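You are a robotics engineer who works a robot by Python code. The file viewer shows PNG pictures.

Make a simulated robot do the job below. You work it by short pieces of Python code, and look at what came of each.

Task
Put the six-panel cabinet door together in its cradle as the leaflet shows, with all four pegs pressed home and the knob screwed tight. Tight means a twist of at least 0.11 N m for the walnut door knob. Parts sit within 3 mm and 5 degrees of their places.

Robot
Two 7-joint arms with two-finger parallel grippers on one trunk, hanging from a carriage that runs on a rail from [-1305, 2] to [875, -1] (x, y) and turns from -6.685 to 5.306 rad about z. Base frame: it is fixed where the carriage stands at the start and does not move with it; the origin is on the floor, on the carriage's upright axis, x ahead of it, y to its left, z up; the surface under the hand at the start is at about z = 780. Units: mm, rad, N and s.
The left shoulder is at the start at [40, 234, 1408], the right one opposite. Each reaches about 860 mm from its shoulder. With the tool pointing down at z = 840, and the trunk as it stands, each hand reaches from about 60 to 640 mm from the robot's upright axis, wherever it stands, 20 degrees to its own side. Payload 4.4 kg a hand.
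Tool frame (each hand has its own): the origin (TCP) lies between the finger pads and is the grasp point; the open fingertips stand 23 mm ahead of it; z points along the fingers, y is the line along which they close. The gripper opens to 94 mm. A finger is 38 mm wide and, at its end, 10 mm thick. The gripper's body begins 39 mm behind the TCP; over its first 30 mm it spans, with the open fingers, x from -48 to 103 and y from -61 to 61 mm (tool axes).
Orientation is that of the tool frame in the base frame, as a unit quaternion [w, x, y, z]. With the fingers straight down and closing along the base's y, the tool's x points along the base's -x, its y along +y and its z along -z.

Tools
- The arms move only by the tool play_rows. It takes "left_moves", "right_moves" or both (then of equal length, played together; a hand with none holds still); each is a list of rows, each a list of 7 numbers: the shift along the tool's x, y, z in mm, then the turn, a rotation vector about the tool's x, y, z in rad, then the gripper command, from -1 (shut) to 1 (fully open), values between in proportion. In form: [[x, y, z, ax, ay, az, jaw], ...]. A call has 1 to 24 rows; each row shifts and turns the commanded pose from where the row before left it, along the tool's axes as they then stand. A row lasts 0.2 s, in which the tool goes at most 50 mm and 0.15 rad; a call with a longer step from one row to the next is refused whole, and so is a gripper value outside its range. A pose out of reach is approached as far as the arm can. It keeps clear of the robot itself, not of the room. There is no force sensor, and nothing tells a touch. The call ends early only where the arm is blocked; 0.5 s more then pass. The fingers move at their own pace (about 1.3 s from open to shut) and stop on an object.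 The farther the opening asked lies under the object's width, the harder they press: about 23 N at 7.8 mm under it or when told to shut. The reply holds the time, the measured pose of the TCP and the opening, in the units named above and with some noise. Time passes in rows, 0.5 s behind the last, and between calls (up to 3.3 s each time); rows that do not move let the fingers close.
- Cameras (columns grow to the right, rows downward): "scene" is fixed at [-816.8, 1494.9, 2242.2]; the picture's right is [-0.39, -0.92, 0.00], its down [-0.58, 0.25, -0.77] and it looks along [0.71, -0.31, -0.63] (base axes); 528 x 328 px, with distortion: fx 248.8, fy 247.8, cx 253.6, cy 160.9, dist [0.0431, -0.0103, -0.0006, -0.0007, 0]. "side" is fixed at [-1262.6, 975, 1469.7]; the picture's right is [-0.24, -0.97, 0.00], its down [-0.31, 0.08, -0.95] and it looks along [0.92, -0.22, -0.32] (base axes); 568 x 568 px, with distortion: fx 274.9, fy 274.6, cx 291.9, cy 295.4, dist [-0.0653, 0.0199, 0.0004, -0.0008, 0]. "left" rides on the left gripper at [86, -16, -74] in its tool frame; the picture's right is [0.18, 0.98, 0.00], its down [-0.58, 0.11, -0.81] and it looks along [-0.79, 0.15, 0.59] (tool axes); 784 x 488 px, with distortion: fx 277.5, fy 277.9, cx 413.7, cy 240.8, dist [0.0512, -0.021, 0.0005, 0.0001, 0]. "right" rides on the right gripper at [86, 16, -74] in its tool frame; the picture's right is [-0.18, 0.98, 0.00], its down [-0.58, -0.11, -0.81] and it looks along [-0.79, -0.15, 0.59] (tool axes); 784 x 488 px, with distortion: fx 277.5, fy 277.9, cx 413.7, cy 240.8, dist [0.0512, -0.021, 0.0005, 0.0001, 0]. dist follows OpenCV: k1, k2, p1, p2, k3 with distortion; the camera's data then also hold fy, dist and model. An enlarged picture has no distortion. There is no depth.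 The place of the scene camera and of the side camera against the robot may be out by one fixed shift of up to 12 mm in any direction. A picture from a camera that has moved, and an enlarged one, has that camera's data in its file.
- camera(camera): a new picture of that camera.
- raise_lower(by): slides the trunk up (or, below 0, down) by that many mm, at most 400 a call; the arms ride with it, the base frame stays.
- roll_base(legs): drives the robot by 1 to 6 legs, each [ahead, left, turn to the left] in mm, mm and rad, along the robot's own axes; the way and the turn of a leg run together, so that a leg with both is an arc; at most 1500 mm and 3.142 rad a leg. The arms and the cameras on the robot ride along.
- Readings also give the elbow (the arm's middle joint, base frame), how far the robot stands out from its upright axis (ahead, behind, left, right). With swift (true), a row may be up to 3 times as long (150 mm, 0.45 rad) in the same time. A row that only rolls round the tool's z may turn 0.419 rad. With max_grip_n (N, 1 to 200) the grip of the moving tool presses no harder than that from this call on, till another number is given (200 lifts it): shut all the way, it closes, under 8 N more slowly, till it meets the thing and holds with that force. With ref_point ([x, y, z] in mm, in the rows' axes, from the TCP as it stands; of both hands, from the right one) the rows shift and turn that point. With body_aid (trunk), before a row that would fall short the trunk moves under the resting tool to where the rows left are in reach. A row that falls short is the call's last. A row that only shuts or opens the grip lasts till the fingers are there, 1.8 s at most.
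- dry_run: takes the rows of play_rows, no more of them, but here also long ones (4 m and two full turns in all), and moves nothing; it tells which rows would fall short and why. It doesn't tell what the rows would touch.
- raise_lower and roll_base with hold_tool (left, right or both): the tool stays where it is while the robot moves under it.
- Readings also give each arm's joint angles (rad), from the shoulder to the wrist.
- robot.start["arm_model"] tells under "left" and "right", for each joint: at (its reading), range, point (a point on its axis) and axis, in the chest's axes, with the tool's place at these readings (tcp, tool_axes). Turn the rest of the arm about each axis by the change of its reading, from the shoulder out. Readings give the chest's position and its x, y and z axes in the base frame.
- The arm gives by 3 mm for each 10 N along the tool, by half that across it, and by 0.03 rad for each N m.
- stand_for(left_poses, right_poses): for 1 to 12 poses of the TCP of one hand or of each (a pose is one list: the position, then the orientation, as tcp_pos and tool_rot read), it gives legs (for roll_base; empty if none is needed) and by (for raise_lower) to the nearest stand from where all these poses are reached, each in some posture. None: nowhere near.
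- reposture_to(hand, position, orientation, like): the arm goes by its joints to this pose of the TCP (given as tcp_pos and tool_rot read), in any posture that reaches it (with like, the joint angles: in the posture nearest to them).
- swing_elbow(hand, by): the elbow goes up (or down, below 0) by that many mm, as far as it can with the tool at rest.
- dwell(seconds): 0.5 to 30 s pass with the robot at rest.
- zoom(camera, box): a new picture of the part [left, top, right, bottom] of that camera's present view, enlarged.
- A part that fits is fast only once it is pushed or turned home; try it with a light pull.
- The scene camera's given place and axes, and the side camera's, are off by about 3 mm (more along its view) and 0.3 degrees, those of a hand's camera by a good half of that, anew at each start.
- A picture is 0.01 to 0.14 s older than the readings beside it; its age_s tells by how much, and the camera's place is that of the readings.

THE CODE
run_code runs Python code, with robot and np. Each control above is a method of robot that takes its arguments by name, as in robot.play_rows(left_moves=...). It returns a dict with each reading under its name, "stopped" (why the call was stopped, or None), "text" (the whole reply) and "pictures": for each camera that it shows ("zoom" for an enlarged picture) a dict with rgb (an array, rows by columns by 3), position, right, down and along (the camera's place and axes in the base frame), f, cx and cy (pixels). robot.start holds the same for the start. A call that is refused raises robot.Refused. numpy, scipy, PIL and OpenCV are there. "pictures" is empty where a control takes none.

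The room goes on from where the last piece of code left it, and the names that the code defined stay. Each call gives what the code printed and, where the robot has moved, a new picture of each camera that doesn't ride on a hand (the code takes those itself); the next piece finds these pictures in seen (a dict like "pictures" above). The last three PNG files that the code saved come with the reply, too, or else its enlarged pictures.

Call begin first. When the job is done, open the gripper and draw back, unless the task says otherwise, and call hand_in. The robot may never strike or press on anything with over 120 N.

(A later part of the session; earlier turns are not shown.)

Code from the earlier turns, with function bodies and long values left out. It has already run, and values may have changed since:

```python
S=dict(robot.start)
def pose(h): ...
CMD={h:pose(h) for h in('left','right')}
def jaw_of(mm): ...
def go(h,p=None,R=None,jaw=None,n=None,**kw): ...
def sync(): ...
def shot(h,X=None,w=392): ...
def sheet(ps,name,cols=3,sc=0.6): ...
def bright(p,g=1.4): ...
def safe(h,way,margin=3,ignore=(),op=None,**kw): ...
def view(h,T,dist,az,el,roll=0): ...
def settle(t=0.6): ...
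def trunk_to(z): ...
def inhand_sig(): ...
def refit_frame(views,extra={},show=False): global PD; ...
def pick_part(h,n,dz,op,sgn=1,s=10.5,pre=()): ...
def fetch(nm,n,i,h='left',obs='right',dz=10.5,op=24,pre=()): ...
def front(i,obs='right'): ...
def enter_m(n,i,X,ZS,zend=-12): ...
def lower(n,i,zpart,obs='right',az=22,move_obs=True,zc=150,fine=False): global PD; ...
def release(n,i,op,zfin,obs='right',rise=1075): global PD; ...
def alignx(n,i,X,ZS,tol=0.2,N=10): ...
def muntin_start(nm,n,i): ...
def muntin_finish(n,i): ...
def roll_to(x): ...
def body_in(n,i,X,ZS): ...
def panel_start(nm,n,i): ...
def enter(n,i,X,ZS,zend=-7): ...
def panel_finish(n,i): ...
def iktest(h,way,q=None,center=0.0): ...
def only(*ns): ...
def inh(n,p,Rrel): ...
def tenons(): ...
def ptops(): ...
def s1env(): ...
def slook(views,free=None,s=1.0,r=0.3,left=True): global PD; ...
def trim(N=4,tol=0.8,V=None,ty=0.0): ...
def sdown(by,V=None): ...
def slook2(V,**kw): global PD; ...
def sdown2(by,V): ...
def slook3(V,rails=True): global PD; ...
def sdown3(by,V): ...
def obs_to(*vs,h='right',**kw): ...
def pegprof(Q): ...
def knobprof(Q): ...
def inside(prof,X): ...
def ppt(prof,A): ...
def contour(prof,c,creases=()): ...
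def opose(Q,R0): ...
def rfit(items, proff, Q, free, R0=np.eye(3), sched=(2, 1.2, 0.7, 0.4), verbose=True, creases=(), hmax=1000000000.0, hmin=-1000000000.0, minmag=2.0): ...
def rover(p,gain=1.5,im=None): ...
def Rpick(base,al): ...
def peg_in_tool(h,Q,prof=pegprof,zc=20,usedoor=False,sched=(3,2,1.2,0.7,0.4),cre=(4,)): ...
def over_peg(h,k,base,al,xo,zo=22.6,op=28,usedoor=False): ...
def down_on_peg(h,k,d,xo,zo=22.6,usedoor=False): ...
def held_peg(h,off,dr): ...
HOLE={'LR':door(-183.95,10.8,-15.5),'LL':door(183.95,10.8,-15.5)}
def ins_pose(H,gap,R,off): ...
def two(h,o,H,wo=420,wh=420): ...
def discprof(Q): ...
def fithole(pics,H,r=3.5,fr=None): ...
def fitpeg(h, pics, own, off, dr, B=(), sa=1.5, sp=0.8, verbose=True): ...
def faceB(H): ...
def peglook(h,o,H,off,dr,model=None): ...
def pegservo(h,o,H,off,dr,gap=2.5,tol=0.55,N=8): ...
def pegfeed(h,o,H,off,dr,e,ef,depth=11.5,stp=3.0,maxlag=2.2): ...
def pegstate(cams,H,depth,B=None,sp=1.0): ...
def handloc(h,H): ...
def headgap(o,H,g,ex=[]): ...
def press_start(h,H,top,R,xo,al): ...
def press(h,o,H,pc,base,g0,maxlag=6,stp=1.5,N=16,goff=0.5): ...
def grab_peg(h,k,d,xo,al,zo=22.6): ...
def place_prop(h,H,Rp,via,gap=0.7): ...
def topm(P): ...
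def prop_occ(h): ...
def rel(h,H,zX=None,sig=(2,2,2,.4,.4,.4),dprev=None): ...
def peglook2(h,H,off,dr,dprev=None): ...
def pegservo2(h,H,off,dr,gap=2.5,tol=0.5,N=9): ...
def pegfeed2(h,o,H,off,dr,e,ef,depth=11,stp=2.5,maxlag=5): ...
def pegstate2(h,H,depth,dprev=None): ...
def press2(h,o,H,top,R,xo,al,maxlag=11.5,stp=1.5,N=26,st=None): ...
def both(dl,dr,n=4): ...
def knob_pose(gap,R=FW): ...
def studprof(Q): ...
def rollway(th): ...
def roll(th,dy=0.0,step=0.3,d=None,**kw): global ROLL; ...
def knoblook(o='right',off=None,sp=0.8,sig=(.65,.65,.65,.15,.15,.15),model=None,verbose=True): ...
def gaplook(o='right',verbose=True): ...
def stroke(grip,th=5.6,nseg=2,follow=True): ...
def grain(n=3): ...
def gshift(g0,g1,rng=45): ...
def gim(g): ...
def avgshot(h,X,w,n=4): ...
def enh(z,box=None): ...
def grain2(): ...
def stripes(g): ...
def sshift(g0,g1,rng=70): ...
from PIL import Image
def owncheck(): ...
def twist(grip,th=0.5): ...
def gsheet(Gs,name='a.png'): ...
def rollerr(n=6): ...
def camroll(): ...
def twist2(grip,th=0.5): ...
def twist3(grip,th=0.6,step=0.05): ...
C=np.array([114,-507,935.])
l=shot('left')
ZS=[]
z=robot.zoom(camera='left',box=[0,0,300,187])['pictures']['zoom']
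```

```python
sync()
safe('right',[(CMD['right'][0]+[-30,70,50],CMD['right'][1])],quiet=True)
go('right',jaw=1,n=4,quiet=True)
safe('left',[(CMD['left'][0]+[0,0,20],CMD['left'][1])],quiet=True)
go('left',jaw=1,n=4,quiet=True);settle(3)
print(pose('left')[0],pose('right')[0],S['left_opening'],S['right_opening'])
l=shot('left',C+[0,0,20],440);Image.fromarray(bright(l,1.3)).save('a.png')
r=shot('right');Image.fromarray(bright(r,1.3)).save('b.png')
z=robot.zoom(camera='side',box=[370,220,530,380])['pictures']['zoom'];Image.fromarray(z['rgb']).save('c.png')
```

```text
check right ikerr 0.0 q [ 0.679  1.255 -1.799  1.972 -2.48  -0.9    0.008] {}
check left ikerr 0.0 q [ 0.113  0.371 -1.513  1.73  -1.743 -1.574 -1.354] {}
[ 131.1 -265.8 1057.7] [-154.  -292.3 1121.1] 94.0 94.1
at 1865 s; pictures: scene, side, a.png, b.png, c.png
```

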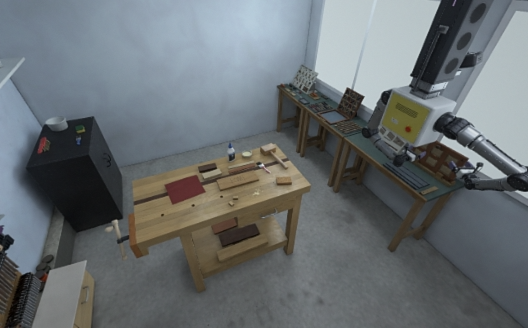

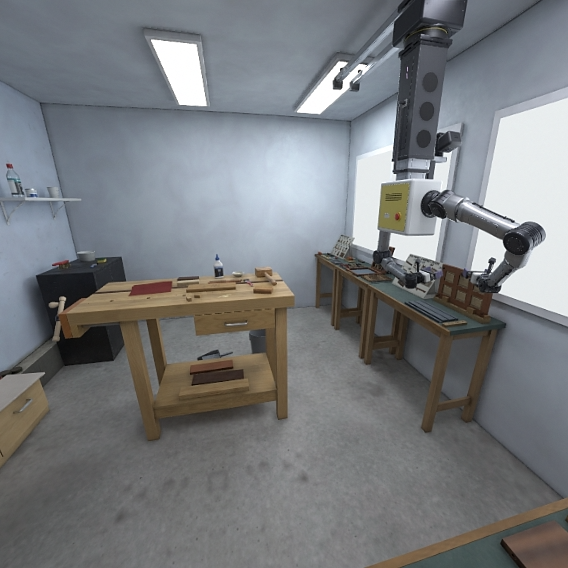

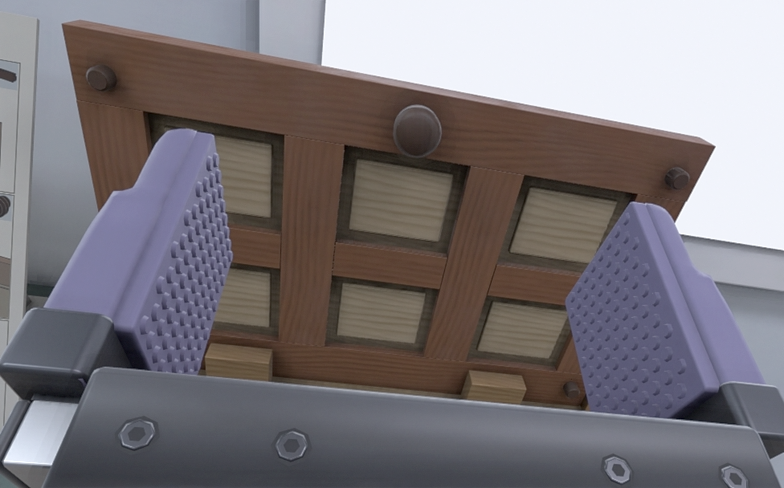

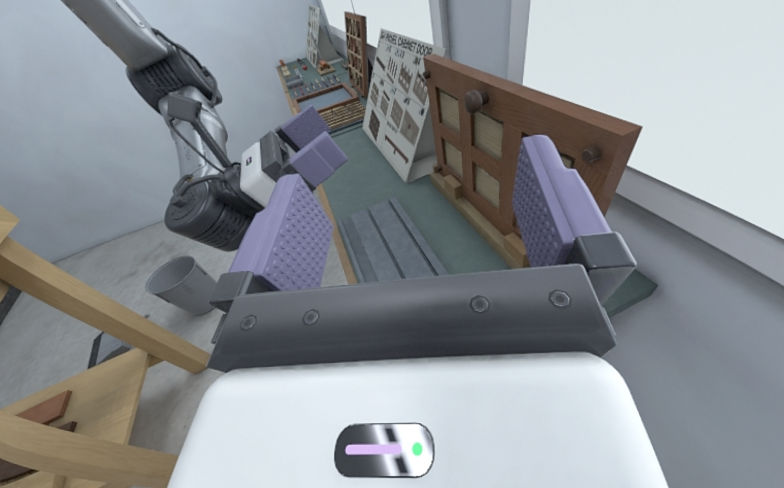

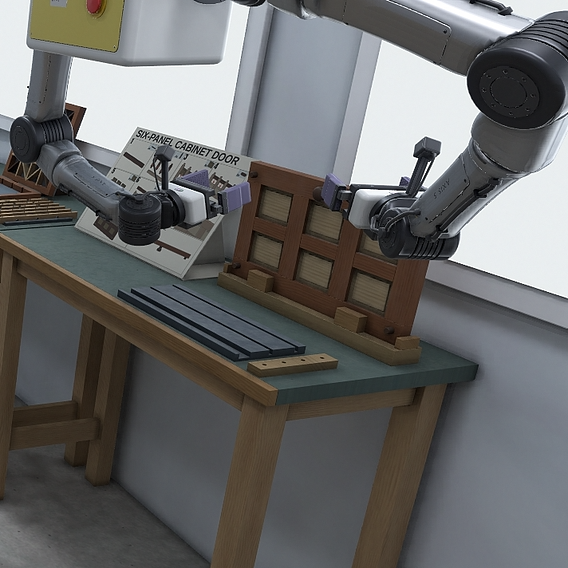

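Request:
hand_in()

```text
Handed in.
```

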